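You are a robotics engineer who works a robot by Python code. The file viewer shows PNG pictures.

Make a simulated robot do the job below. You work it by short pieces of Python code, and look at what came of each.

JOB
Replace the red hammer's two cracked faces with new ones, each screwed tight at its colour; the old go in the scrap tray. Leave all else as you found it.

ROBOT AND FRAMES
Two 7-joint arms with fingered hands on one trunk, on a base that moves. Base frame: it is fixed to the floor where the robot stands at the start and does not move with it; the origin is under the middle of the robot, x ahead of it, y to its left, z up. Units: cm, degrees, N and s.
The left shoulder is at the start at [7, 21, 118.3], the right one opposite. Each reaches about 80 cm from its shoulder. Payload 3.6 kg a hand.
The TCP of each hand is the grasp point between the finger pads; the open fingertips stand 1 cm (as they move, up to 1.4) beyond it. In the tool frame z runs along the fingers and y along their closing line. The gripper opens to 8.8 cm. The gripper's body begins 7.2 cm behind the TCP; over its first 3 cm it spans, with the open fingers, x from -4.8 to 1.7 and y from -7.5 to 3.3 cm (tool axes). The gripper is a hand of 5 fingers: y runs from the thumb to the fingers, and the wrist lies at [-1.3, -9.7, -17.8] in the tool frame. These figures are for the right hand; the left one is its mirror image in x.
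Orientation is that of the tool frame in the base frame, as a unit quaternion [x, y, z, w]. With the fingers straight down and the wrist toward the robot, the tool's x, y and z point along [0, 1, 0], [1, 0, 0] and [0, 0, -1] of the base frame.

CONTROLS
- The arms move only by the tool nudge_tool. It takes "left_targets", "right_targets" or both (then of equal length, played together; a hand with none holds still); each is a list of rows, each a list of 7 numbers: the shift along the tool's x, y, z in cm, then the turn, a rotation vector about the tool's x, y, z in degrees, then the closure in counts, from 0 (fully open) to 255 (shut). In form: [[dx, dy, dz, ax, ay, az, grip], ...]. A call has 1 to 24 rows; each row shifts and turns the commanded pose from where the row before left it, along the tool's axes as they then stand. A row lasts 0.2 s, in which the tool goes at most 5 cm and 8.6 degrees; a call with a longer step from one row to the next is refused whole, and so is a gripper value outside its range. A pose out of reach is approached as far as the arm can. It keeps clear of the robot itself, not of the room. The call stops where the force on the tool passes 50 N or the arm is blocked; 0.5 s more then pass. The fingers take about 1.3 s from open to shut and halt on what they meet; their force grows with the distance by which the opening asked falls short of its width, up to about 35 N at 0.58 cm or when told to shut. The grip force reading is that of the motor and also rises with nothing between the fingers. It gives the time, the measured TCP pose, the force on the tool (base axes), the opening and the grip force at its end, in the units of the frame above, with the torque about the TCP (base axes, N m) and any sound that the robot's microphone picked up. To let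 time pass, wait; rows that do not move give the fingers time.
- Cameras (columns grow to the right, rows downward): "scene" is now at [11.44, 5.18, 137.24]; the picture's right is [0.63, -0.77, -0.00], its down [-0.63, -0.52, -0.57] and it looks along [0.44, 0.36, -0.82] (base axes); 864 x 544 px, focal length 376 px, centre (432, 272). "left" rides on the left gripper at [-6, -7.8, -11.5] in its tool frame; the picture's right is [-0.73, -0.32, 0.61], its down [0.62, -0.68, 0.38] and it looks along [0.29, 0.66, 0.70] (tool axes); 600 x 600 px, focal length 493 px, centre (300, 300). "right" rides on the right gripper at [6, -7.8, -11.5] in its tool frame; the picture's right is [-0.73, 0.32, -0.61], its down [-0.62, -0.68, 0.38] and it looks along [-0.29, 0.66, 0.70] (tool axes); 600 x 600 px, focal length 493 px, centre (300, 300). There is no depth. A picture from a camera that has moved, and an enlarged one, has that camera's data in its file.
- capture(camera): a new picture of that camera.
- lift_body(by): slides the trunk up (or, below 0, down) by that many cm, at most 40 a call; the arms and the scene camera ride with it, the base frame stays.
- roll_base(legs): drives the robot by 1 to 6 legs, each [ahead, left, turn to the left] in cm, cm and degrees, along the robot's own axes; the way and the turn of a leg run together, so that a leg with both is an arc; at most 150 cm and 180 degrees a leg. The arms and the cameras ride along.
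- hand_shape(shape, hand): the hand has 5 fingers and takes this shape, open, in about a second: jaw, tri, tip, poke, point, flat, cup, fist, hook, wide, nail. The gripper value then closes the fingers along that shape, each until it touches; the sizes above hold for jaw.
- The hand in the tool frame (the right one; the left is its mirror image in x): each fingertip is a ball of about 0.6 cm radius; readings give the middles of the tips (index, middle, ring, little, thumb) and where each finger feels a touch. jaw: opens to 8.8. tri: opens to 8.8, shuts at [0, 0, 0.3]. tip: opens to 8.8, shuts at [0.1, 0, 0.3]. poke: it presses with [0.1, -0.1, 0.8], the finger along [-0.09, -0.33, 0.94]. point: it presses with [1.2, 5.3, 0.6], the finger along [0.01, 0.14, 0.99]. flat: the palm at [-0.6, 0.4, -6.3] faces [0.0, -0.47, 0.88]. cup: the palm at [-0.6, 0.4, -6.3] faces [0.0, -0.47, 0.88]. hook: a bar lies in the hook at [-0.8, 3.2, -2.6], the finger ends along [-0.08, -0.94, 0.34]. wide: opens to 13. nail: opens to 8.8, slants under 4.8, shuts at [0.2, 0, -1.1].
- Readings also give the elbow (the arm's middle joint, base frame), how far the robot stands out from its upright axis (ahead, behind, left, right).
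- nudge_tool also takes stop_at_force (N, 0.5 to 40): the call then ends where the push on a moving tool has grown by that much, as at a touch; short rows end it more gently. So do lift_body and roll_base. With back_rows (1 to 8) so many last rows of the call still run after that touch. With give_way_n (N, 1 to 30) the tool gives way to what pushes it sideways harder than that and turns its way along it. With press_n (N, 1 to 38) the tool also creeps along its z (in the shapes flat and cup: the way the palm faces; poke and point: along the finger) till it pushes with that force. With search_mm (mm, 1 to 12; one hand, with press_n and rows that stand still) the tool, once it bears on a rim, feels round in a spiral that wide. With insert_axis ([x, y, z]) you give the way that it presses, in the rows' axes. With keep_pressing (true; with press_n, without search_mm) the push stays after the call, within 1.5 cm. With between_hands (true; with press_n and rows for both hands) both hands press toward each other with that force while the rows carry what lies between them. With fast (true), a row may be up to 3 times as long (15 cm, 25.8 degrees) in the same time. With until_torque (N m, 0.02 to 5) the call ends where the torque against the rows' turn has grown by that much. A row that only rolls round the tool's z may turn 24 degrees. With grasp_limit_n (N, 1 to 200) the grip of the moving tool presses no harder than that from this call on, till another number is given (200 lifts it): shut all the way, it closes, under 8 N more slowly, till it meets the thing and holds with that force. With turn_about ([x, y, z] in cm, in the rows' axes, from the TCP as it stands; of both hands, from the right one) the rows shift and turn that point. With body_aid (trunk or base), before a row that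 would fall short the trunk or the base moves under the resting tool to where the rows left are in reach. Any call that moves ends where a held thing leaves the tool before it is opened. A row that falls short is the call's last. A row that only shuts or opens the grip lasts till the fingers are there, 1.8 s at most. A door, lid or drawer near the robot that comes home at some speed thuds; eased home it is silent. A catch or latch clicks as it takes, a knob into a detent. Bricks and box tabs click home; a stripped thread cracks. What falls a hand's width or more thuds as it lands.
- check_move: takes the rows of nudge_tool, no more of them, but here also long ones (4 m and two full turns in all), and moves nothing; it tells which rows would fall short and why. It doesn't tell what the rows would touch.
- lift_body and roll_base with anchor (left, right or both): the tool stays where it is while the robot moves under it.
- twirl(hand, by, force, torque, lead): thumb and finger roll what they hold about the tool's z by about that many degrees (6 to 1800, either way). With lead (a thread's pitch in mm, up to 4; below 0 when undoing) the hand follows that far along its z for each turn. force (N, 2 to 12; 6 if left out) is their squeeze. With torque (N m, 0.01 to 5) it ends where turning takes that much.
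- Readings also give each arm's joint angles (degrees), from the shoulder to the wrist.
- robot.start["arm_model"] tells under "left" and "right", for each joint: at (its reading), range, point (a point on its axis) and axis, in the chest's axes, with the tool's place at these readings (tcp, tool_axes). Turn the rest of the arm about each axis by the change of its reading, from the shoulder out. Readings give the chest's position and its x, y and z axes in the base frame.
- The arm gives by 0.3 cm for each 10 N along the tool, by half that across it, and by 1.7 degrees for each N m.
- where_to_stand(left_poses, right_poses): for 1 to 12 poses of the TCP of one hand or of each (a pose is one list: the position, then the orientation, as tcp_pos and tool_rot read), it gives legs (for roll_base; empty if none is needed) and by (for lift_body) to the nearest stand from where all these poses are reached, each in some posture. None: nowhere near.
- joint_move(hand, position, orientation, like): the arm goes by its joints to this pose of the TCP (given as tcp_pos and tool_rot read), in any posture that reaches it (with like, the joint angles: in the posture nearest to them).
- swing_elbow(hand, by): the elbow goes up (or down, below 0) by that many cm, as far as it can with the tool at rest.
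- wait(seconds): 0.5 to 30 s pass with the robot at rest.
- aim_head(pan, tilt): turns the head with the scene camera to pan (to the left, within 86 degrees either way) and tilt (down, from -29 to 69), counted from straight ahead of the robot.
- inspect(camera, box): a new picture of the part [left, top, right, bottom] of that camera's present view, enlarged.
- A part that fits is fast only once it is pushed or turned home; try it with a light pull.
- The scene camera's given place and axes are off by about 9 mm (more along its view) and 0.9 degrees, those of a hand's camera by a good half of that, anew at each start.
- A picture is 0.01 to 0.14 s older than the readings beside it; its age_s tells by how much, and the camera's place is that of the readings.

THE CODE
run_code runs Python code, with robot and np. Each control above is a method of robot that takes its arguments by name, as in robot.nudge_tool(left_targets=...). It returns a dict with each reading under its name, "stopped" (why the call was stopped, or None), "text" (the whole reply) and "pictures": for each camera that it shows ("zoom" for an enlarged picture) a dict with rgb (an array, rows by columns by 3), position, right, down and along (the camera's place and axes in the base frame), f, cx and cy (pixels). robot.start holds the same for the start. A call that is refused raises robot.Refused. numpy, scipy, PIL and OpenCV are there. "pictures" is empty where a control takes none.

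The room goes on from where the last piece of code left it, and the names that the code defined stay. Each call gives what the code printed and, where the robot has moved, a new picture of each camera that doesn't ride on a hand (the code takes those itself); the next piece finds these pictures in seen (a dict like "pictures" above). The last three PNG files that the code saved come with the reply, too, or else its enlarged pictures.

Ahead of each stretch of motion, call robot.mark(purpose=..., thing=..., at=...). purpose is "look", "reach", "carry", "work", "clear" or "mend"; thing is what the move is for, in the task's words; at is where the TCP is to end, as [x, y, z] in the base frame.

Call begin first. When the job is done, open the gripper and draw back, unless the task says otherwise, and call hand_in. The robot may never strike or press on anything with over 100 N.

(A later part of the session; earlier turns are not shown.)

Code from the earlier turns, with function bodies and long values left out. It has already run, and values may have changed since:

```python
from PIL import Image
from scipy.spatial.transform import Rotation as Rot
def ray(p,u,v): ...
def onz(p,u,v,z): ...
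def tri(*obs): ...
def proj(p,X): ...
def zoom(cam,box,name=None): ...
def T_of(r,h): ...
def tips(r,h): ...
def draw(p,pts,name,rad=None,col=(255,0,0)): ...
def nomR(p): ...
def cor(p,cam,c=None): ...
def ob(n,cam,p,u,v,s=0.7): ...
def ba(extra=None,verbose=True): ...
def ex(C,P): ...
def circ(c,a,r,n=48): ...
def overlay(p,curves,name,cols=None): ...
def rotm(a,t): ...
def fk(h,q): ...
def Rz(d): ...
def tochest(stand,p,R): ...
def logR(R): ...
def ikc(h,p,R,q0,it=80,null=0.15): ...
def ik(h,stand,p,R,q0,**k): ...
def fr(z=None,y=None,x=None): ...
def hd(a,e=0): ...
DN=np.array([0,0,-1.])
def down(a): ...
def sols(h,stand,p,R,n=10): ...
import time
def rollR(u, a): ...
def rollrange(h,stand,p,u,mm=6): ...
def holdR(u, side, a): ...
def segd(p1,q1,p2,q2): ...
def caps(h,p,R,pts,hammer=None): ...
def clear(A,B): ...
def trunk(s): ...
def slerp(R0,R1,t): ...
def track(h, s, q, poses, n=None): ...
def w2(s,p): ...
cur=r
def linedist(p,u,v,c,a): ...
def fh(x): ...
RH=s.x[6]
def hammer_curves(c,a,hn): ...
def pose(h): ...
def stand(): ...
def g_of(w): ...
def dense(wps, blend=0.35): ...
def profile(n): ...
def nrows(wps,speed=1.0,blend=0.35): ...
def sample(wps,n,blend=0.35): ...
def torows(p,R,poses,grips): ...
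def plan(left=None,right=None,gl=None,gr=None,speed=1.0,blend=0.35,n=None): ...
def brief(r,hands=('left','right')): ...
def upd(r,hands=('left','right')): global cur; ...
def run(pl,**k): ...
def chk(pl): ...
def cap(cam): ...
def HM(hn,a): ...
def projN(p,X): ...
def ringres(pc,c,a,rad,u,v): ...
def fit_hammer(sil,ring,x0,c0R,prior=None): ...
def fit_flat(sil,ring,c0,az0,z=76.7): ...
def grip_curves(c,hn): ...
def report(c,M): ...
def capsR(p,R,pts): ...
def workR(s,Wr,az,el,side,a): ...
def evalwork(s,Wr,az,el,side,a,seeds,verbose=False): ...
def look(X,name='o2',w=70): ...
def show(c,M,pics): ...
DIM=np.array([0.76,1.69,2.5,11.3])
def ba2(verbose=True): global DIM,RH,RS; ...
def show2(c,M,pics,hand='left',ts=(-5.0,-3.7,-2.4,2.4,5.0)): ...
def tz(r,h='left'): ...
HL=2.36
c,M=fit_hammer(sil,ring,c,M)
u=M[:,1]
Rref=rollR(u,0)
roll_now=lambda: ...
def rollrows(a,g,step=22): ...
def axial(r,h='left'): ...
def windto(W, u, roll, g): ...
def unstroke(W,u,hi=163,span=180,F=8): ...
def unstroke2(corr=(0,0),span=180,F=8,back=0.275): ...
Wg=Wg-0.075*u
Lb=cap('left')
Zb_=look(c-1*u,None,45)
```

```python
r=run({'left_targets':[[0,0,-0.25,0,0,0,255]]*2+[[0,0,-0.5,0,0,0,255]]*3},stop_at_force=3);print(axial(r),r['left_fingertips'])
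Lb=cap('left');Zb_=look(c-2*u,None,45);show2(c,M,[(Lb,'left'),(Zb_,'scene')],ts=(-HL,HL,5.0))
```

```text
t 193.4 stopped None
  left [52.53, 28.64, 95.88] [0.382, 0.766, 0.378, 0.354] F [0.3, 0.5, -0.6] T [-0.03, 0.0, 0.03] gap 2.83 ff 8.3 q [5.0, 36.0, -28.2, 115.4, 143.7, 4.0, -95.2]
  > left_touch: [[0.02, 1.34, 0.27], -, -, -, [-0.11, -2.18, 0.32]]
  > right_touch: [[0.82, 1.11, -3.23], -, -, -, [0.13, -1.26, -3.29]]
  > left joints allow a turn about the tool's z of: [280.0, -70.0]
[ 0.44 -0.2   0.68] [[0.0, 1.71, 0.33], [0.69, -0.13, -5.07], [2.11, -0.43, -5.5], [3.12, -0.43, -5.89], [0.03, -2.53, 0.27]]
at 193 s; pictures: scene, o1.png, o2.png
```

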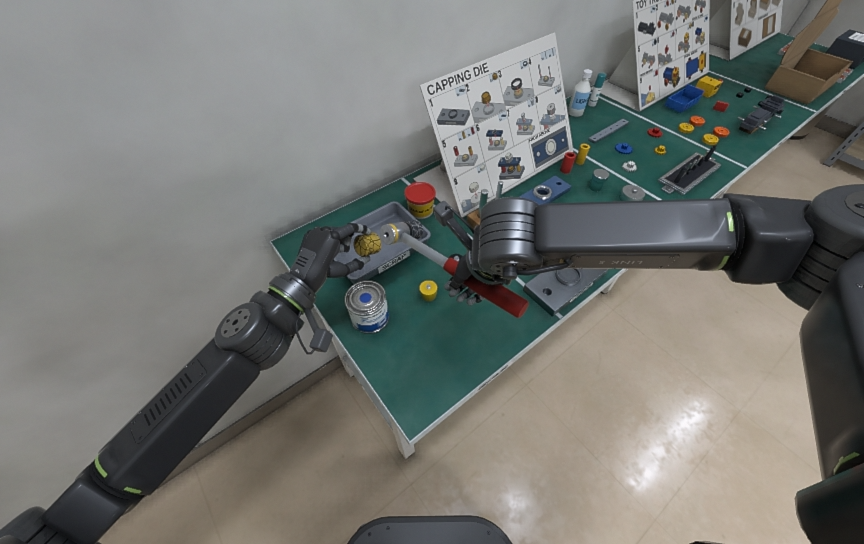

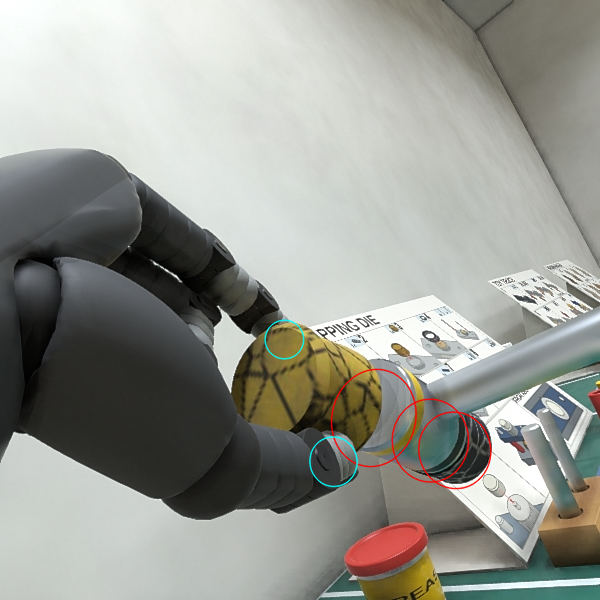

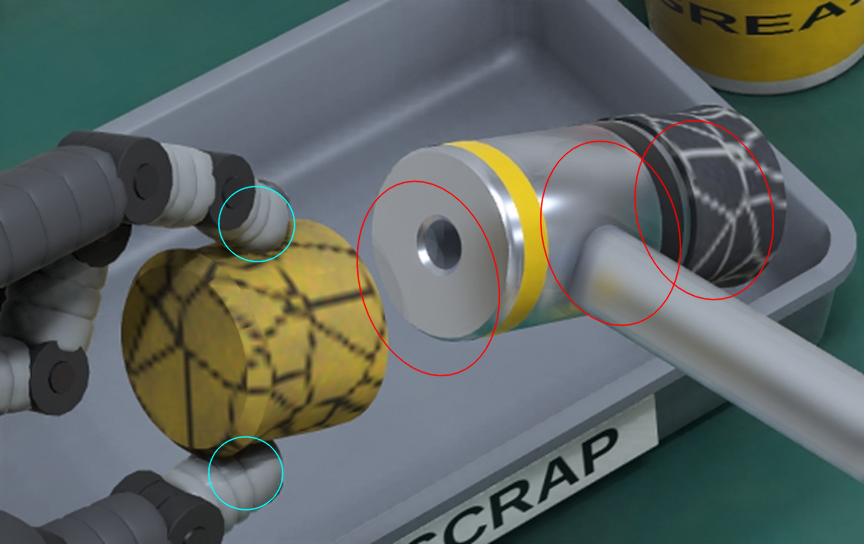

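```python
p,R=pose('right');MT=R.T@M;CT=R.T@(c-p);S=stand()
t0=time.time();res=[]
for Wr in([48,4,94],[54,8,94],[54,0,94]):
  for az,el in[(-100,-10),(-75,-10),(-100,-30),(-75,-30),(-50,-30),(-75,-50)]:
    for a in(-100,-80,-60,-40,-20):
      for nm,sd in(('N',[38,36,-58,90,-12,25,25]),('F',[60,36,-98,95,-150,-20,-150])):
        pp,RR=workR(S,Wr,az,el,1,a)
        if (RR.T@DN)[2]<0.3:continue
        o=evalwork(S,Wr,az,el,1,a,[sd])
        if o:res.append((o[0][1]-o[0][0],o[1],nm,Wr,az,el,a,o[0],o[2],o[3]))
for r_ in sorted(res,key=lambda r:-(min(r[0],240)+4*min(r[1],35)))[:25]:print(r_)
print('flipped');
for r_ in sorted([x for x in res if x[8][4]+x[8][6]<-150],key=lambda r:-(min(r[0],240)+4*min(r[1],35)))[:10]:print(r_)
print(time.time()-t0)
```

```text
(360, 40, 'N', [48, 4, 94], -75, -30, -80, [-120, 240], [75, 49, -88, 104, -27, 12, 54], [0.75, -0.41, 0.52])
(360, 43, 'N', [48, 4, 94], -75, -30, -60, [-120, 240], [77, 36, -86, 79, -34, 38, 72], [0.53, -0.43, 0.73])
(220, 51, 'N', [48, 4, 94], -75, -50, -80, [-100, 120], [45, 45, -61, 93, -11, 28, 34], [0.6, -0.7, 0.39])
(300, 29, 'N', [48, 4, 94], -50, -30, -80, [-80, 220], [72, 32, -78, 73, -25, 52, 45], [0.75, -0.41, 0.52])
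(220, 31, 'N', [48, 4, 94], -75, -50, -60, [-100, 120], [61, 33, -73, 67, -15, 50, 53], [0.44, -0.71, 0.55])
(200, 50, 'N', [54, 8, 94], -75, -50, -80, [-160, 40], [53, 33, -64, 76, -12, 31, 35], [0.6, -0.7, 0.39])
(180, 54, 'N', [54, 0, 94], -75, -30, -80, [-120, 60], [70, 46, -78, 87, -29, 27, 53], [0.75, -0.41, 0.52])
(320, 18, 'N', [54, 8, 94], -50, -30, -80, [-100, 220], [76, 14, -80, 42, -22, 63, 40], [0.75, -0.41, 0.52])
(160, 40, 'N', [54, 0, 94], -75, -50, -80, [-100, 60], [52, 41, -62, 74, -11, 41, 36], [0.6, -0.7, 0.39])
(360, 12, 'F', [48, 4, 94], -75, -30, -60, [-120, 240], [103, 28, -130, 79, -152, -37, -149], [0.53, -0.43, 0.73])
(360, 12, 'N', [48, 4, 94], -75, -30, -40, [-120, 240], [79, 14, -90, 40, -27, 69, 72], [0.26, -0.46, 0.85])
(180, 27, 'N', [54, 0, 94], -75, -30, -60, [-120, 60], [77, 28, -82, 56, -30, 54, 63], [0.53, -0.43, 0.73])
(320, 11, 'F', [54, 8, 94], -50, -30, -80, [-100, 220], [92, 11, -125, 42, -153, -64, -158], [0.75, -0.41, 0.52])
(340, 11, 'N', [54, 0, 94], -50, -30, -80, [-100, 240], [76, 23, -80, 45, -21, 70, 38], [0.75, -0.41, 0.52])
(220, 15, 'F', [48, 4, 94], -75, -50, -60, [-100, 120], [84, 31, -116, 67, -149, -53, -153], [0.44, -0.71, 0.55])
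(200, 19, 'N', [54, 8, 94], -75, -50, -60, [-160, 40], [68, 14, -76, 35, -13, 62, 50], [0.44, -0.71, 0.55])
(200, 16, 'F', [54, 8, 94], -75, -50, -60, [-160, 40], [81, 12, -121, 35, -145, -65, -145], [0.44, -0.71, 0.55])
(180, 10, 'F', [54, 0, 94], -75, -30, -60, [-120, 60], [98, 22, -132, 56, -154, -53, -143], [0.53, -0.43, 0.73])
(160, 10, 'N', [54, 0, 94], -75, -50, -60, [-100, 60], [68, 21, -76, 33, -12, 71, 50], [0.44, -0.71, 0.55])
flipped
(360, 12, 'F', [48, 4, 94], -75, -30, -60, [-120, 240], [103, 28, -130, 79, -152, -37, -149], [0.53, -0.43, 0.73])
(320, 11, 'F', [54, 8, 94], -50, -30, -80, [-100, 220], [92, 11, -125, 42, -153, -64, -158], [0.75, -0.41, 0.52])
(220, 15, 'F', [48, 4, 94], -75, -50, -60, [-100, 120], [84, 31, -116, 67, -149, -53, -153], [0.44, -0.71, 0.55])
(200, 16, 'F', [54, 8, 94], -75, -50, -60, [-160, 40], [81, 12, -121, 35, -145, -65, -145], [0.44, -0.71, 0.55])
(180, 10, 'F', [54, 0, 94], -75, -30, -60, [-120, 60], [98, 22, -132, 56, -154, -53, -143], [0.53, -0.43, 0.73])
9.467665672302246
at 193 s; pictures: none, as the robot has not moved
```

```python
t0=time.time();res=[]
for Wr in([44,4,92],[48,8,92],[48,0,92],[44,10,92]):
  for az,el in[(-75,-25),(-60,-25),(-45,-25),(-75,-42),(-60,-42),(-45,-42)]:
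    for a in(-65,-50,-35,-20):
        pp,RR=workR(S,Wr,az,el,1,a)
        q,e,m,pts=ik('right',S,pp,RR,[85,30,-116,75,-148,-40,-145],it=60)
        if e<0.3 and q[4]+q[6]<-150 and q[3]>40: res.append((round(m),Wr,az,el,a,q.round().astype(int).tolist(),(RR.T@DN).round(2).tolist()))
res.sort(key=lambda r:-r[0])
for r_ in res[:14]:
    pp,RR=workR(S,*r_[1:4],1,r_[4]);rows=torows(p,R,sample([(p,R),(pp,RR)],20),[255]*20)
    print(r_,robot.check_move(right_targets=rows)['text'].split('\n')[0][:150])
```

```text
(15, [48, 8, 92], -75, -42, -50, [87, 15, -127, 51, -149, -58, -141], [0.37, -0.62, 0.69]) every row is in reach
(15, [44, 10, 92], -75, -42, -50, [89, 19, -125, 67, -149, -47, -147], [0.37, -0.62, 0.69]) every row is in reach
(13, [48, 8, 92], -75, -25, -65, [102, 26, -126, 86, -151, -23, -155], [0.61, -0.34, 0.71]) every row is in reach
(13, [48, 8, 92], -60, -42, -65, [86, 15, -124, 50, -151, -62, -151], [0.54, -0.6, 0.59]) every row is in reach
(13, [44, 10, 92], -75, -25, -65, [101, 29, -121, 96, -151, -13, -158], [0.61, -0.34, 0.71]) every row is in reach
(13, [44, 10, 92], -60, -42, -65, [88, 20, -121, 67, -151, -51, -156], [0.54, -0.6, 0.59]) every row is in reach
(12, [44, 4, 92], -75, -42, -50, [90, 27, -126, 69, -152, -52, -146], [0.37, -0.62, 0.69]) every row is in reach
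(12, [48, 8, 92], -75, -42, -65, [85, 32, -113, 78, -150, -36, -160], [0.54, -0.6, 0.59]) every row is in reach
(12, [44, 10, 92], -75, -25, -50, [105, 13, -135, 75, -150, -36, -140], [0.41, -0.37, 0.84]) every row is in reach
(11, [48, 0, 92], -75, -42, -65, [88, 40, -118, 77, -153, -45, -158], [0.54, -0.6, 0.59]) every row is in reach
(11, [48, 0, 92], -75, -42, -50, [88, 23, -128, 52, -153, -65, -141], [0.37, -0.62, 0.69]) every row is in reach
(11, [44, 10, 92], -60, -25, -65, [103, 17, -129, 79, -153, -37, -154], [0.61, -0.34, 0.71]) every row is in reach
(10, [44, 4, 92], -75, -25, -65, [104, 37, -126, 99, -154, -19, -157], [0.61, -0.34, 0.71]) every row is in reach
(10, [44, 4, 92], -75, -25, -50, [106, 21, -137, 79, -153, -40, -141], [0.41, -0.37, 0.84]) every row is in reach
at 193 s; pictures: scene
```

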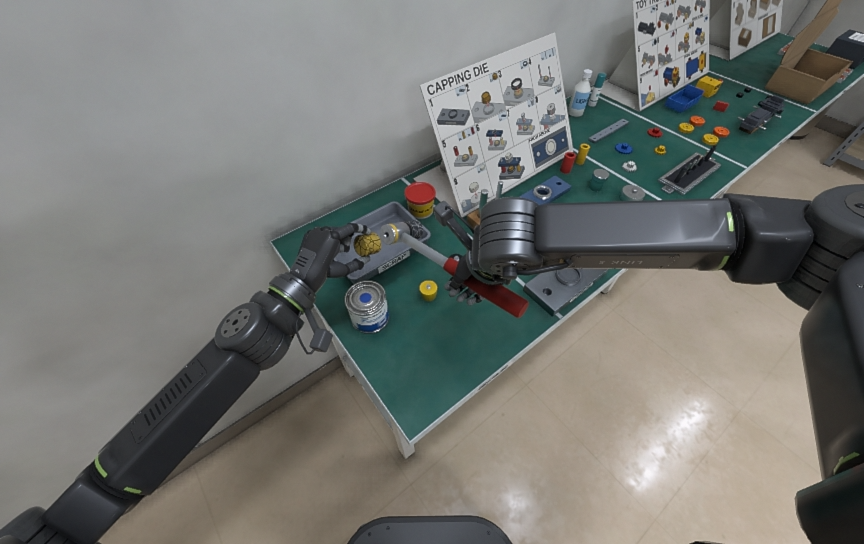

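```python
WB=([47,8,93],-75,-35,1,-56)
pB_,RB_=workR(S,*WB);uB=hd(WB[1]+S[2],WB[2]);WpB=w2(S,WB[0])
Rmid=down(100);wr=[(np.array([66,17,97.]),slerp(R,Rmid,0.6)),(np.array([68,21,99.]),Rmid),(pB_,RB_)]
RT=fr(z=hd(55,-62),y=hd(-15));pT=np.array([54.5,44.3,78.0])
pl0,Rl0=pose('left')
wl=[(pl0+[-4,3,1],slerp(Rl0,RT,0.15)),(pT+[-3,-2,12],RT),(pT,RT)]
def simulate(wl,wr,n,every=3,hammer=True):
    ql=np.array(cur['left_joint angles']);qr=np.array(cur['right_joint angles']);s=stand()
    A=sample([pose('left')]+wl,n) if wl else [pose('left')]*n;B=sample([pose('right')]+wr,n) if wr else [pose('right')]*n
    for i,((a,Ra_),(b,Rb_)) in enumerate(zip(A,B)):
        ql,el,ml,pL=ik('left',s,a,Ra_,ql,it=20);qr,er,mr,pR=ik('right',s,b,Rb_,qr,it=20)
        if i%every==0 or i==n-1:
            CL=caps('left',a,Ra_,pL);CL['fing']=(a,a+Ra_@[1.5,0,-7],3.5)
            if hammer:
                CR=capsR(b,Rb_,pR);cc=b+Rb_@CT;ax=Rb_@MT[:,1];CR['head']=(cc-4*ax,cc+4*ax,2)
            else:
                CR=caps('right',b,Rb_,pR);CR['fing']=(b,b+Rb_@[-1.5,0,-7],3.5);cc=b
            cl=clear(CL,CR)
            print(i,'L',a.round(),round(ml),round(el,1),'camL',CL['cam'][0].round(),'| R',cc.round(),round(mr),round(er,1),'g',(Rb_.T@DN).round(1),'clear',round(cl[0],1),cl[1:])
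pl=plan(left=wl,right=wr,speed=0.9);n=len(pl['left_targets']);simulate(wl,wr,n);print(n,pB_)
def chk2(pl):
    out={}
    for a,b in pl.items():
        h=a[:-8];pp,RR=pose(h);ps=[]
        for row in b:
            pp=pp+RR@row[:3];RR=RR@Rot.from_rotvec(np.radians(row[3:6])).as_matrix();ps.append((pp,RR))
        k=int(np.ceil(len(ps)/24));ps=ps[::-1][::k][::-1];out[a]=torows(*pose(h),ps,[b[-1][6]]*len(ps))
    print(len(b),'rows:',robot.check_move(**out)['text'].split('\n')[0])
chk2(pl)
```

```text
0 L [52. 29. 96.] 29 0.0 camL [43. 17. 96.] | R [58. 31. 93.] 17 0.0 g [-0.4  0.4  0.8] clear -2.7 ('fing', 'head')
3 L [49. 32. 96.] 32 0.0 camL [39. 21. 97.] | R [56. 28. 95.] 19 0.0 g [-0.3  0.3  0.9] clear 1.4 ('fing', 'head')
6 L [49. 34. 95.] 37 0.0 camL [38. 24. 97.] | R [54. 24. 97.] 20 0.0 g [-0.3  0.2  1. ] clear 3.9 ('fing', 'head')
9 L [50. 36. 94.] 44 0.0 camL [38. 27. 97.] | R [54. 22. 97.] 25 0.0 g [-0.1  0.1  1. ] clear 6.4 ('fing', 'head')
12 L [50. 38. 93.] 38 0.0 camL [38. 29. 96.] | R [54. 20. 97.] 31 0.0 g [-0. -0.  1.] clear 8.9 ('fing', 'head')
15 L [51. 40. 91.] 34 0.0 camL [39. 32. 96.] | R [54. 20. 96.] 18 0.0 g [ 0.1 -0.2  1. ] clear 10.5 ('fing', 'head')
18 L [52. 42. 88.] 32 0.0 camL [40. 35. 95.] | R [53. 21. 94.] 15 0.0 g [ 0.2 -0.4  0.9] clear 11.7 ('cam', 'head')
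21 L [53. 44. 82.] 34 0.0 camL [42. 37. 89.] | R [54. 22. 92.] 18 0.0 g [ 0.4 -0.5  0.8] clear 11.3 ('fing', 'fing')
24 L [54. 44. 78.] 34 0.0 camL [43. 37. 84.] | R [54. 23. 91.] 15 0.0 g [ 0.5 -0.5  0.7] clear 11.6 ('fore', 'head')
25 [60.93 32.47 98.01]
25 rows: every row is in reach
at 193 s; pictures: scene
```

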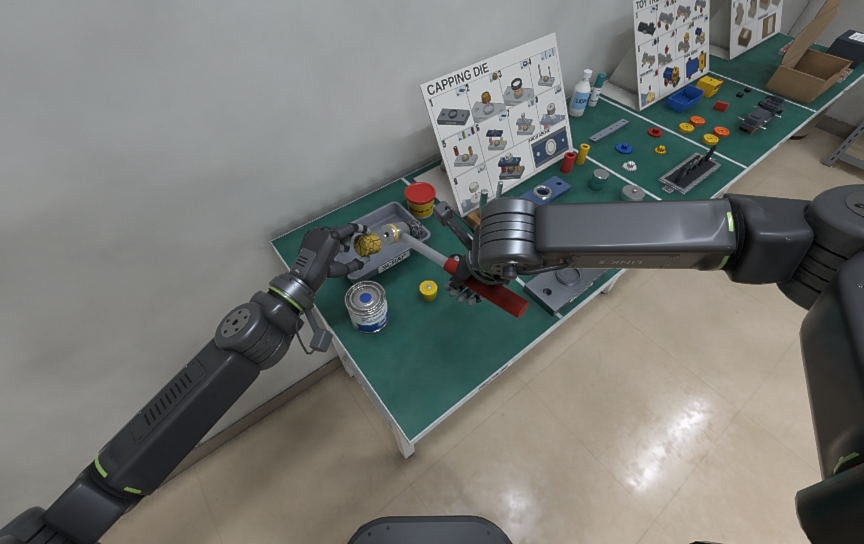

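```python
robot.mark(purpose='carry',thing='cracked yellow face',at=pT.tolist())
r=run(plan(left=wl,right=wr,n=24));print(r['left_fingertips'])
Zt_=look(pT+[3,-5,0],'o1',90)
Lb=cap('left');Image.fromarray(Lb['rgb']).save('o2.png')
Rb=cap('right');Image.fromarray(Rb['rgb']).save('o3.png')
```

```text
t 199.7 stopped None
  left [54.39, 44.42, 78.13] [0.781, 0.576, 0.231, -0.077] F [-0.5, 0.2, 0.0] T [0.0, -0.02, -0.04] gap 2.83 ff 7.8 q [57.6, 25.5, -73.8, 45.8, 118.9, -36.4, -103.8]
  right [60.99, 32.49, 98.05] [-0.568, 0.734, 0.371, 0.03] F [-1.0, -0.3, -3.6] T [0.25, -0.05, -0.01] gap 0.02 ff 34.9 q [100.8, 20.9, -133.9, 74.4, -140.4, -42.2, -153.3]
  > left_touch: [[-0.04, 1.44, 0.27], -, -, -, [-0.01, -1.98, 0.31]]
  > right_touch: [[0.84, 1.0, -3.46], -, -, [-4.05, 0.88, -5.54], [0.07, -1.25, -3.35]]
  > left joints allow a turn about the tool's z of: [20.0, -70.0]
  > right joints allow a turn about the tool's z of: [40.0, -50.0]
[[0.0, 1.71, 0.33], [0.69, -0.13, -5.07], [2.11, -0.43, -5.5], [3.12, -0.43, -5.89], [0.03, -2.53, 0.27]]
at 200 s; pictures: scene, o1.png, o2.png, o3.png
```

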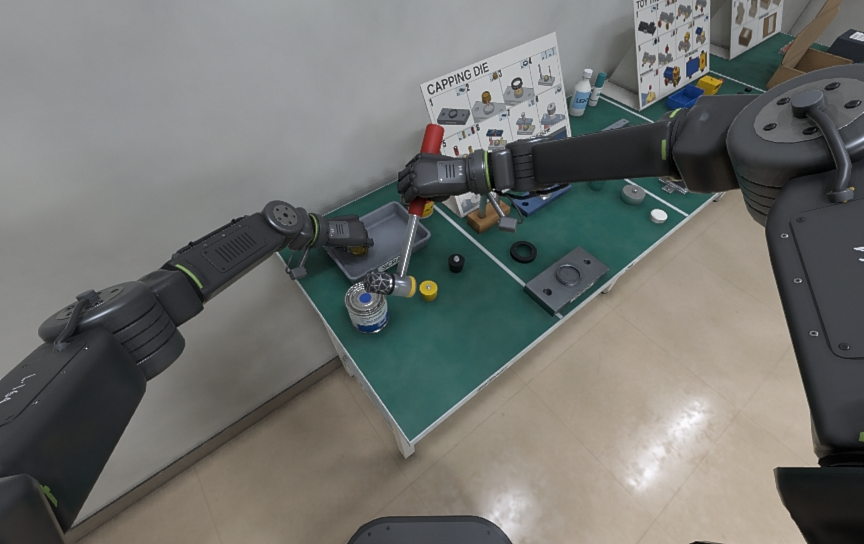

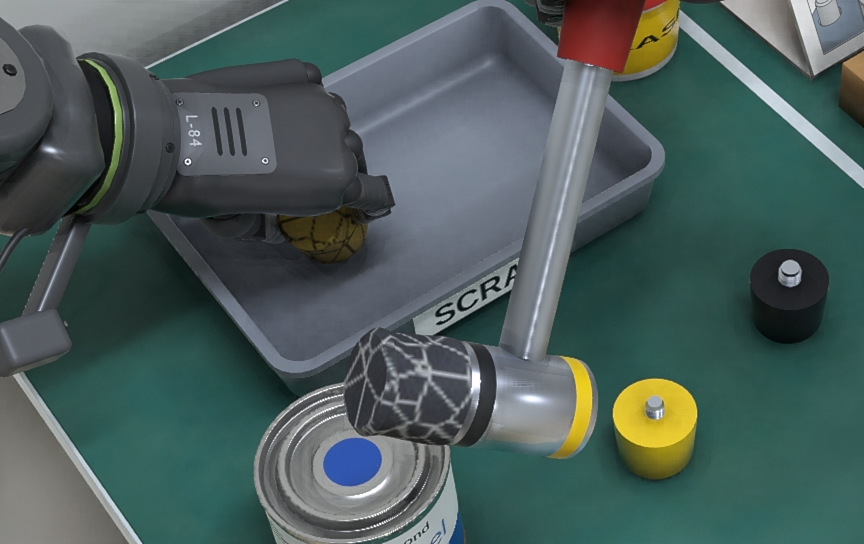

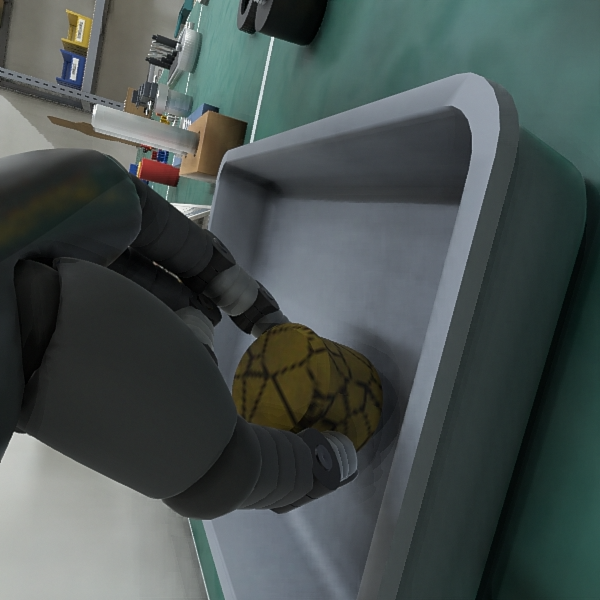

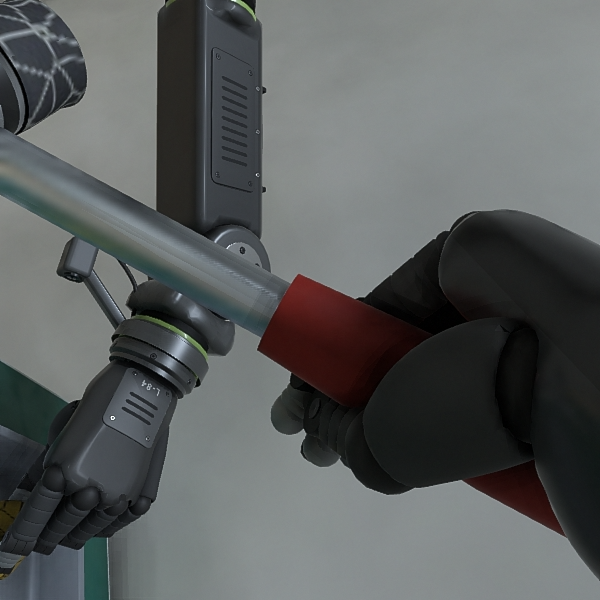

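```python
p,R=pose('right')
sil=[(Zt_,'scene','h',490,346),(Zt_,'scene','h',565,356),(Zt_,'scene','h',480,448),(Zt_,'scene','h',545,456),(Zt_,'scene','s',563,70),(Zt_,'scene','s',612,72),(Zt_,'scene','s',501,340),(Zt_,'scene','s',546,350),
     (Rb,'right','s',20,139),(Rb,'right','s',285,282),(Rb,'right','s',3,194),(Rb,'right','s',258,336)]
ring=[(Zt_,'scene','h',HL,RH,472,390),(Zt_,'scene','h',-HL+.15,RH,598,405),(Rb,'right','h',HL,RH,24,100),(Rb,'right','s',DIM[3],1.1,276,310)]
c,M=fit_hammer(sil,ring,p+R@CT,R@MT);report(c,M)
u=-M[:,1];Rref=rollR(u,0)
MT=R.T@M;CT=R.T@(c-p)
q=np.array([20,40,-40,100,110,-30,-100.]);S=stand();CR=capsR(p,R,ik('right',S,p,R,cur['right_joint angles'],null=0)[3])
for sg in(1,-1):
  q=np.array([40,45,-50,105,110,-50,-100.])
  for a in range(0,160,20):
    RL=Rref@Rz(40+sg*a);q,e,m,pts=ik('left',S,c-4*u,RL,q);CL=caps('left',c-4*u,RL,pts);print(40+sg*a,q.round(),round(m),round(e,1),clear(CL,CR),'cam',CL['cam'][0].round(),'elbow',pts[3].round())
```

```text
res [-0.01  0.03 -0.03 -0.02  0.01  0.01  0.02 -0.04 -0.03 -0.02 -0.06  0.
 -0.01  0.07 -0.    0.07]
head [55.01 22.64 90.79] in tool [13.49  0.63  1.8 ] | handle [0.53 0.52 0.67] in tool [-0.92 -0.07 -0.38] | axis [-0.83  0.17  0.53] in tool [-0.09  1.    0.03]
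40 [  28.   35.  -33.   86.  130.  -74. -119.] 7 0.0 (np.float64(10.226987953910974), 'hand', 'fing') cam [37. 27. 91.] elbow [14. 14. 97.]
60 [  38.   38.  -45.   84.  132.  -78. -135.] 3 0.0 (np.float64(9.711094810891979), 'hand', 'fing') cam [38. 30. 91.] elbow [ 14.  17. 100.]
80 [  48.   41.  -57.   84.  130.  -80. -149.] 1 0.0 (np.float64(9.392486836108716), 'hand', 'fing') cam [40. 32. 93.] elbow [ 14.  19. 103.]
100 [  57.   42.  -66.   87.  125.  -80. -161.] 1 0.0 (np.float64(9.321197356488884), 'hand', 'fing') cam [41. 34. 95.] elbow [ 15.  21. 106.]
120 [  63.   43.  -72.   93.  117.  -78. -171.] 1 0.0 (np.float64(9.379642531997908), 'hand', 'handle') cam [43. 35. 98.] elbow [ 14.  22. 109.]
140 [  59.   43.  -65.  100.  101.  -80. -171.] 1 2.6 (np.float64(9.598238451101535), 'hand', 'handle') cam [ 45.  34. 101.] elbow [ 14.  21. 107.]
160 [  64.   46.  -72.  108.   91.  -76. -171.] 1 5.4 (np.float64(8.721928026917873), 'cam', 'fing') cam [ 46.  33. 103.] elbow [ 13.  22. 109.]
180 [ 100.   45. -118.  116.   90.  -47. -171.] 1 6.5 (np.float64(8.840857192814415), 'cam', 'fing') cam [ 47.  30. 106.] elbow [ 14.  23. 121.]
40 [  28.   35.  -33.   86.  130.  -74. -119.] 7 0.0 (np.float64(10.226987953910974), 'hand', 'fing') cam [37. 27. 91.] elbow [14. 14. 97.]
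20 [  18.   30.  -22.   91.  125.  -67. -101.] 14 0.0 (np.float64(10.80328554408732), 'hand', 'handle') cam [37. 23. 91.] elbow [14. 10. 94.]
0 [  9.  25. -13.  97. 117. -59. -82.] 22 0.0 (np.float64(11.305621342271674), 'hand', 'handle') cam [37. 20. 92.] elbow [14.  6. 92.]
-20 [  2.  23. -10. 105. 107. -49. -59.] 32 0.0 (np.float64(11.744408649521745), 'hand', 'handle') cam [38. 18. 94.] elbow [13.  2. 90.]
-40 [ -1.  28. -14. 113.  93. -33. -29.] 31 0.0 (np.float64(12.073122975246598), 'hand', 'handle') cam [39. 16. 97.] elbow [11.  2. 91.]
-60 [ -3.  30. -16. 120.  59. -29.  19.] 24 0.0 (np.float64(12.25896380939501), 'hand', 'handle') cam [ 41.  16. 100.] elbow [10.  2. 92.]
-80 [ -1.  31. -20. 126.  32. -40.  61.] 18 0.0 (np.float64(12.284101189218624), 'hand', 'handle') cam [ 43.  16. 103.] elbow [10.  3. 92.]
-100 [  7.  35. -27. 129.  23. -55.  92.] 15 0.0 (np.float64(12.146161115028537), 'hand', 'handle') cam [ 45.  18. 105.] elbow [10.  6. 93.]
at 200 s; pictures: none, as the robot has not moved
```

```python
q=np.array([7,35,-27,129,23,-55,92.])
for a in range(-100,-200,-20):
    RL=Rref@Rz(a);q,e,m,pts=ik('left',S,c-4*u,RL,q);CL=caps('left',c-4*u,RL,pts);print(a,q.round(),round(m),round(e,1),clear(CL,CR),'cam',CL['cam'][0].round(),'elbow',pts[3].round())
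RLg=Rref@Rz(25);Wg=c-3.95*u
pl0,Rl0=pose('left')
wl=[(pl0+[-2,-1.5,9],Rl0),(np.array([42,33,96.]),slerp(Rl0,RLg,0.7)),(Wg-7*u,RLg)]
n=nrows([pose('left')]+wl,0.95);simulate(wl,None,n)
pl=plan(left=wl,n=n,gl=g_of(5.2));chk2(pl)
```

```text
-100 [  7.  35. -27. 129.  23. -55.  92.] 15 0.0 (np.float64(12.146161115028537), 'hand', 'handle') cam [ 45.  18. 105.] elbow [ 9.  6. 93.]
-120 [ 22.  43. -41. 130.  28. -67. 121.] 14 0.0 (np.float64(11.858280777753656), 'hand', 'handle') cam [ 46.  21. 107.] elbow [ 9. 12. 97.]
-140 [ 42.  48. -58. 127.  42. -72. 145.] 9 0.0 (np.float64(11.448775537995285), 'hand', 'handle') cam [ 47.  24. 107.] elbow [ 10.  18. 103.]
-160 [ 59.  49. -72. 122.  60. -71. 161.] 10 0.0 (np.float64(10.044858401059109), 'cam', 'fing') cam [ 48.  27. 107.] elbow [ 11.  21. 108.]
-180 [ 75.  49. -87. 115.  81. -65. 171.] 1 0.0 (np.float64(8.840857192814415), 'cam', 'fing') cam [ 47.  30. 106.] elbow [ 12.  23. 113.]
0 L [54. 44. 80.] 40 0.0 camL [42. 37. 86.] | R [55. 23. 91.] 15 0.0 g [ 0.5 -0.5  0.7] clear 11.0 ('hand', 'fing')
3 L [50. 41. 89.] 30 0.0 camL [37. 35. 94.] | R [55. 23. 91.] 14 0.0 g [ 0.5 -0.5  0.7] clear 8.3 ('fing', 'fing')
6 L [44. 34. 95.] 14 0.0 camL [29. 32. 96.] | R [55. 23. 91.] 14 0.0 g [ 0.5 -0.5  0.7] clear 8.1 ('fing', 'head')
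9 L [45. 26. 96.] 9 0.0 camL [30. 26. 95.] | R [55. 23. 91.] 14 0.0 g [ 0.5 -0.5  0.7] clear 2.2 ('fing', 'head')
10 L [46. 24. 97.] 9 0.0 camL [31. 25. 94.] | R [55. 23. 91.] 14 0.0 g [ 0.5 -0.5  0.7] clear 1.5 ('fing', 'head')
11 rows: every row is in reach
at 200 s; pictures: scene
```

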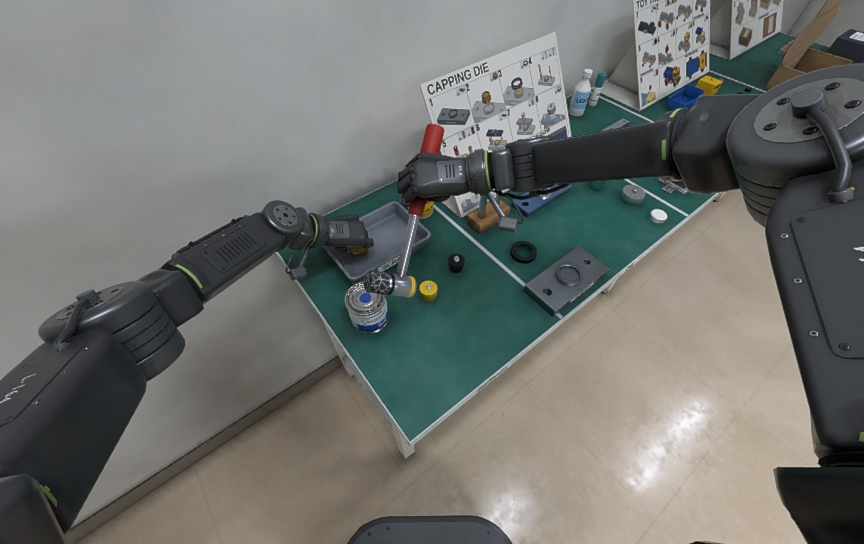

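```python
robot.mark(purpose='clear',thing='cracked yellow face',at=pl0.round(1).tolist())
r=run({'left_targets':[[0,0,0,0,0,0,g_of(5.2)]]})
robot.mark(purpose='reach',thing='cracked black face',at=Wg.round(1).tolist())
r=run(plan(left=wl,n=n))
Lb=cap('left');uu=proj(cor(Lb,'left'),c+2*M[:,1]+2*M[:,0]);ZLb=zoom('left',[min(uu[0]-140,320),min(uu[1]-140,320),min(uu[0]+140,600),min(uu[1]+140,600)],'o1')
Zb_=look(c+3*M[:,0],'o2',75)
Rb=cap('right');Image.fromarray(Rb['rgb']).save('o3.png')
```

```text
t 201.5 stopped None
  left [54.4, 44.41, 78.13] [0.781, 0.576, 0.231, -0.077] F [0.0, 0.1, 0.4] T [0.01, 0.02, -0.02] gap 5.37 ff 0.0 q [57.6, 25.5, -73.8, 45.8, 118.9, -36.4, -103.8]
  > left_mean force: [-0.14, 0.01, -0.34]
  > right_mean force: [0.06, 0.01, -4.64]
  > right_touch: [[0.75, 1.01, -3.43], -, -, [-4.06, 0.86, -5.6], [0.15, -1.29, -3.46]]
  > left joints allow a turn about the tool's z of: [20.0, -70.0]
t 204.9 stopped None
  left [45.87, 24.58, 96.36] [0.778, 0.395, 0.385, 0.3] F [-0.2, -0.6, 0.5] T [0.03, 0.0, -0.01] gap 5.38 ff 0.1 q [24.1, 50.0, -34.0, 95.4, 146.8, -64.3, -112.5]
  > right_touch: [[0.72, 0.93, -3.52], -, -, [-4.1, 0.83, -5.53], [0.1, -1.37, -3.54]]
  > left joints allow a turn about the tool's z of: [90.0, -100.0]
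at 205 s; pictures: scene, o1.png, o2.png, o3.png
```

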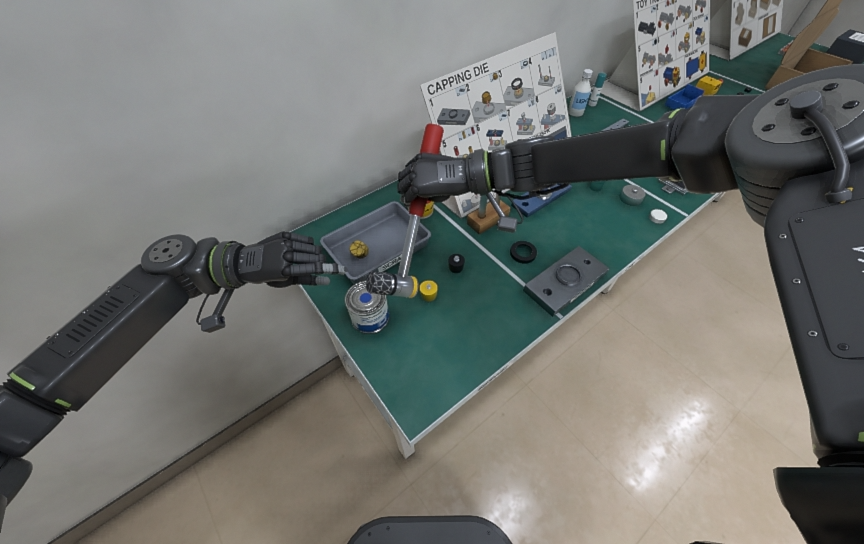

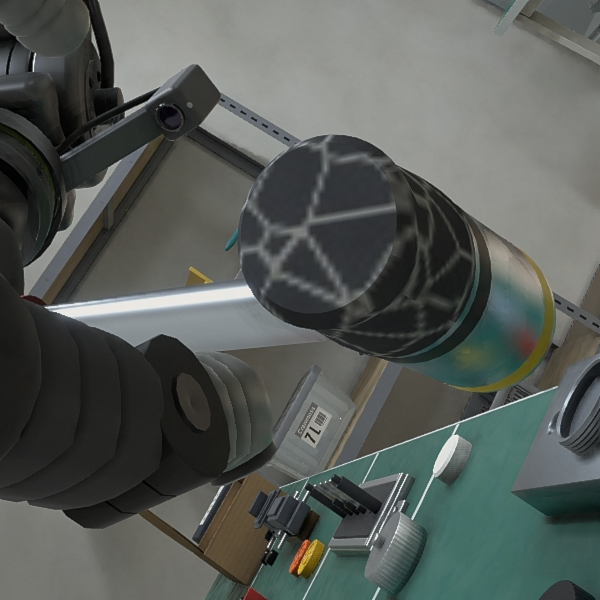

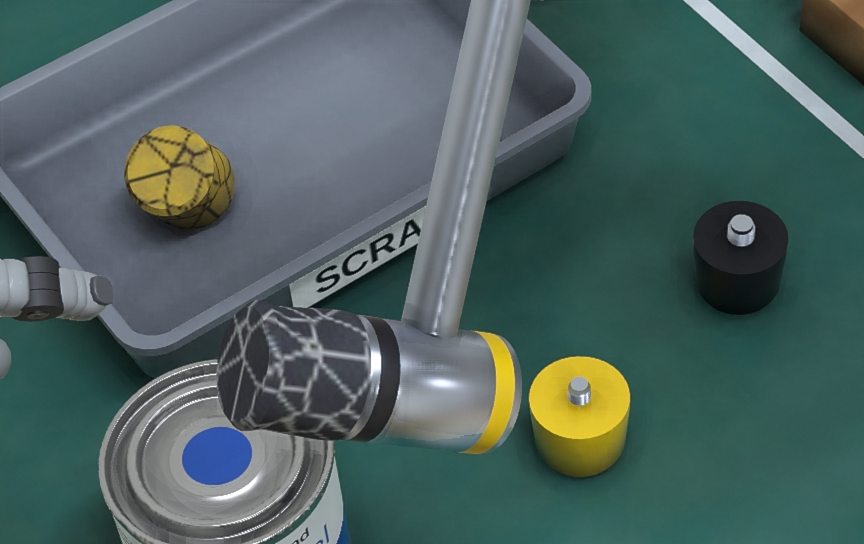

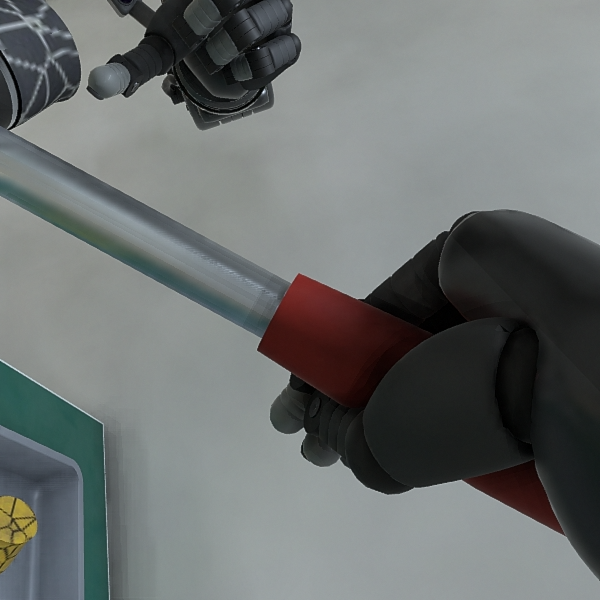

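```python
sil=[(Zb_,'scene','h',390,319),(Zb_,'scene','h',485,332),(Zb_,'scene','h',375,442),(Zb_,'scene','h',470,453),(Zb_,'scene','s',470,5),(Zb_,'scene','s',529,5),(Zb_,'scene','s',406,310),(Zb_,'scene','s',461,320),
     (Rb,'right','s',20,137),(Rb,'right','s',285,282),(Rb,'right','s',3,196),(Rb,'right','s',258,336),
     (ZLb,'left','s',60,305),(ZLb,'left','s',240,281),(ZLb,'left','s',200,353),(ZLb,'left','s',320,342),(ZLb,'left','h',480,223),(ZLb,'left','h',528,254),(ZLb,'left','h',405,365),(ZLb,'left','h',455,386)]
ring=[(Zb_,'scene','h',HL,RH,371,370),(Zb_,'scene','h',-HL+.15,RH,521,385),(Rb,'right','h',HL,RH,21,100),(Rb,'right','s',DIM[3],1.1,276,310),(ZLb,'left','h',HL,RH,474,265)]
c,M=fit_hammer(sil,ring,c,M);report(c,M)
print('crack',M.T@(tri((cor(ZLb,'left'),301,228),(cor(Zb_,'scene'),241,357))[0]-c))
show2(c,M,[(ZLb,'left'),(Zb_,'scene')],ts=(-HL,HL,5.0))
```

```text
res [ 0.01  0.04 -0.04 -0.03  0.05 -0.04  0.02 -0.03 -0.12 -0.07  0.08  0.03
  0.11  0.04 -0.07 -0.03  0.02 -0.   -0.08  0.01 -0.03  0.01  0.03  0.09
  0.01]
head [55.2  22.29 90.92] in tool [13.63  0.48  1.42] | handle [0.52 0.54 0.66] in tool [-0.93 -0.06 -0.36] | axis [-0.84  0.17  0.52] in tool [-0.08  1.    0.04]
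crack [0.19 5.41 0.14]
at 205 s; pictures: o1.png, o2.png
```

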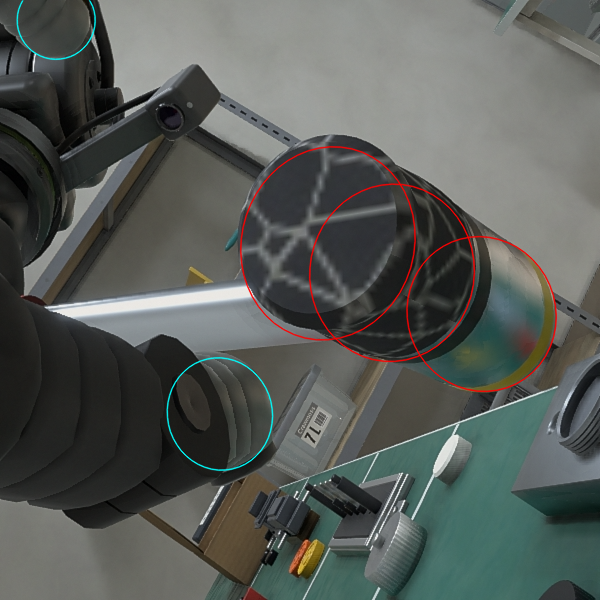

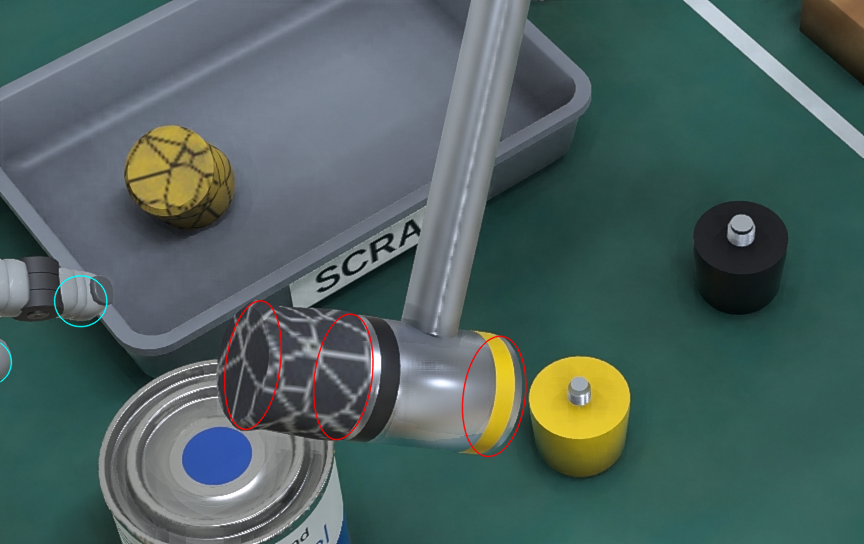

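```python
ring+=[(ZLb,'left','h',5.05,1.7,335,134),(ZLb,'left','h',5.05,1.7,239,245),(ZLb,'left','h',5.05,1.7,315,329),(ZLb,'left','h',5.05,1.7,417,230),(Zb_,'scene','h',5.05,1.7,260,300),(Zb_,'scene','h',5.05,1.7,243,431)]
c,M=fit_hammer(sil,ring,c,M);report(c,M)
u=-M[:,1];Rref=rollR(u,0);RLg=Rref@Rz(30);Wg=c-3.95*u
r=run(plan(left=[(Wg-3.5*u,RLg),(Wg,RLg)],speed=0.5,gl=g_of(4.9)));print(Wg,pose('left')[1].T@(Wg-pose('left')[0]))
Lb=cap('left');Zb_=look(c-2*u,None,50);show2(c,M,[(Lb,'left'),(Zb_,'scene')],ts=(-HL,HL,5.05))
```

```text
res [ 0.03  0.05 -0.06 -0.04  0.04 -0.02  0.02 -0.03 -0.13 -0.07  0.09  0.03
  0.11  0.03 -0.06 -0.01 -0.01  0.03 -0.05 -0.02 -0.09  0.01  0.04  0.08
  0.01  0.06 -0.01 -0.02  0.06  0.02  0.  ]
head [55.19 22.27 90.93] in tool [13.65  0.49  1.41] | handle [0.52 0.54 0.66] in tool [-0.93 -0.06 -0.36] | axis [-0.83  0.15  0.53] in tool [-0.07  1.    0.01]
t 206.4 stopped None
  left [52.19, 22.79, 93.15] [0.794, 0.371, 0.395, 0.277] F [0.3, 0.5, 0.0] T [-0.01, 0.0, 0.0] gap 4.95 ff 0.0 q [27.2, 40.3, -39.0, 92.0, 137.6, -61.2, -114.4]
  > right_touch: [[0.82, 1.0, -3.45], -, -, [-4.15, 0.9, -5.58], [0.16, -1.32, -3.48]]
  > left joints allow a turn about the tool's z of: [100.0, -110.0]
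[51.9  22.85 93.03] [-0.12 -0.23 -0.19]
at 206 s; pictures: scene, o1.png, o2.png
```

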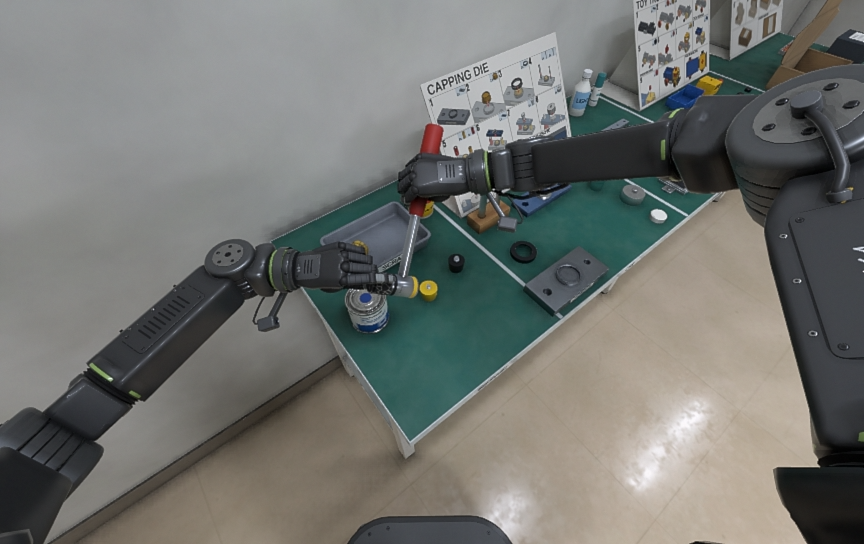

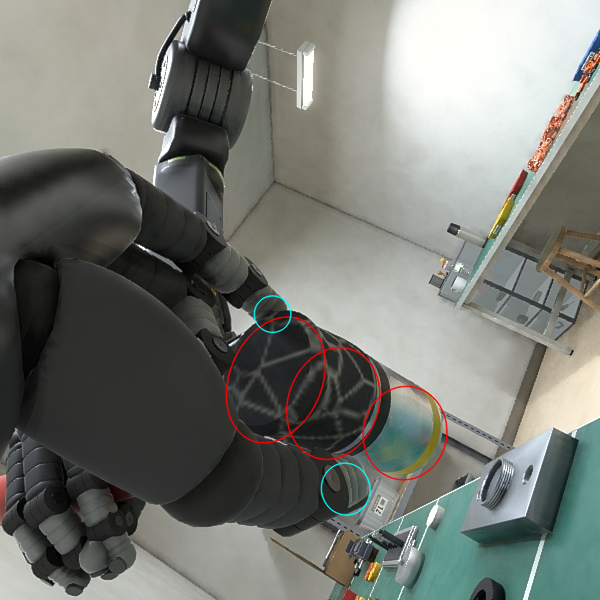

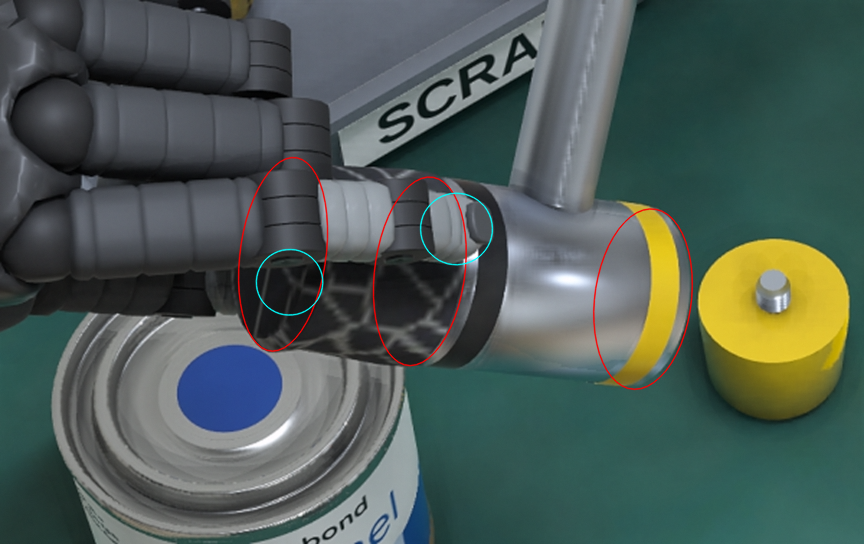

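```python
robot.mark(purpose='work',thing='cracked black face',at=Wg.round(1).tolist())
r=run({'left_targets':[[-0.08,-0.12,-0.1,0,0,0,g_of(4.2)],[0,0,0,0,0,0,255]]},grasp_limit_n=28);print(r['left_fingertips'],tz(r),axial(r))
r=run({'left_targets':[[0,0,0,0,0,-3,255]]*8},until_torque=0.35);print(r['left_fingertips'],tz(r),axial(r),roll_now())
Lb=cap('left');Zb_=look(c-2*u,None,50);show2(c,M,[(Lb,'left'),(Zb_,'scene')],ts=(-HL,HL,5.05))
```

```text
t 207.9 stopped None
  left [51.91, 22.74, 93.09] [0.794, 0.371, 0.395, 0.277] F [-0.5, -0.9, 0.2] T [0.04, 0.0, -0.02] gap 2.53 ff 27.8 q [26.9, 40.5, -38.8, 92.1, 137.7, -61.4, -114.6]
  > left_touch: [[0.07, 1.67, 0.29], -, -, -, [0.04, -1.71, 0.16]]
  > right_touch: [[0.76, 0.99, -3.56], -, -, [-4.1, 0.88, -5.62], [0.09, -1.23, -3.36]]
  > left joints allow a turn about the tool's z of: [100.0, -110.0]
[[0.01, 1.87, 0.25], [0.64, -0.31, -4.59], [2.04, -0.62, -5.03], [3.1, -0.74, -5.69], [-0.01, -1.97, 0.23]] 0.044 [-0.85  0.48 -0.39]
t 210.9 stopped None
  left [52.12, 22.8, 93.1] [0.7, 0.527, 0.331, 0.351] F [3.3, 2.7, 2.4] T [0.03, -0.08, 0.04] gap 2.47 ff 28.3 q [19.4, 42.7, -36.4, 98.8, 142.0, -45.3, -100.4]
  > left_touch: [[0.03, 1.7, 0.31], -, -, -, [-1.09, -1.52, 0.3]]
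  > right_touch: [[0.75, 0.94, -3.58], -, -, [-4.16, 0.99, -5.58], [0.1, -1.49, -3.56]]
  > left joints allow a turn about the tool's z of: [130.0, -80.0]
[[0.06, 1.88, 0.23], [0.7, -0.19, -4.89], [2.11, -0.34, -5.55], [3.13, -0.35, -6.0], [-1.18, -1.85, 0.14]] 0.015 [3.59 3.15 1.08] 6.231717724592338
at 211 s; pictures: scene, o1.png, o2.png
```

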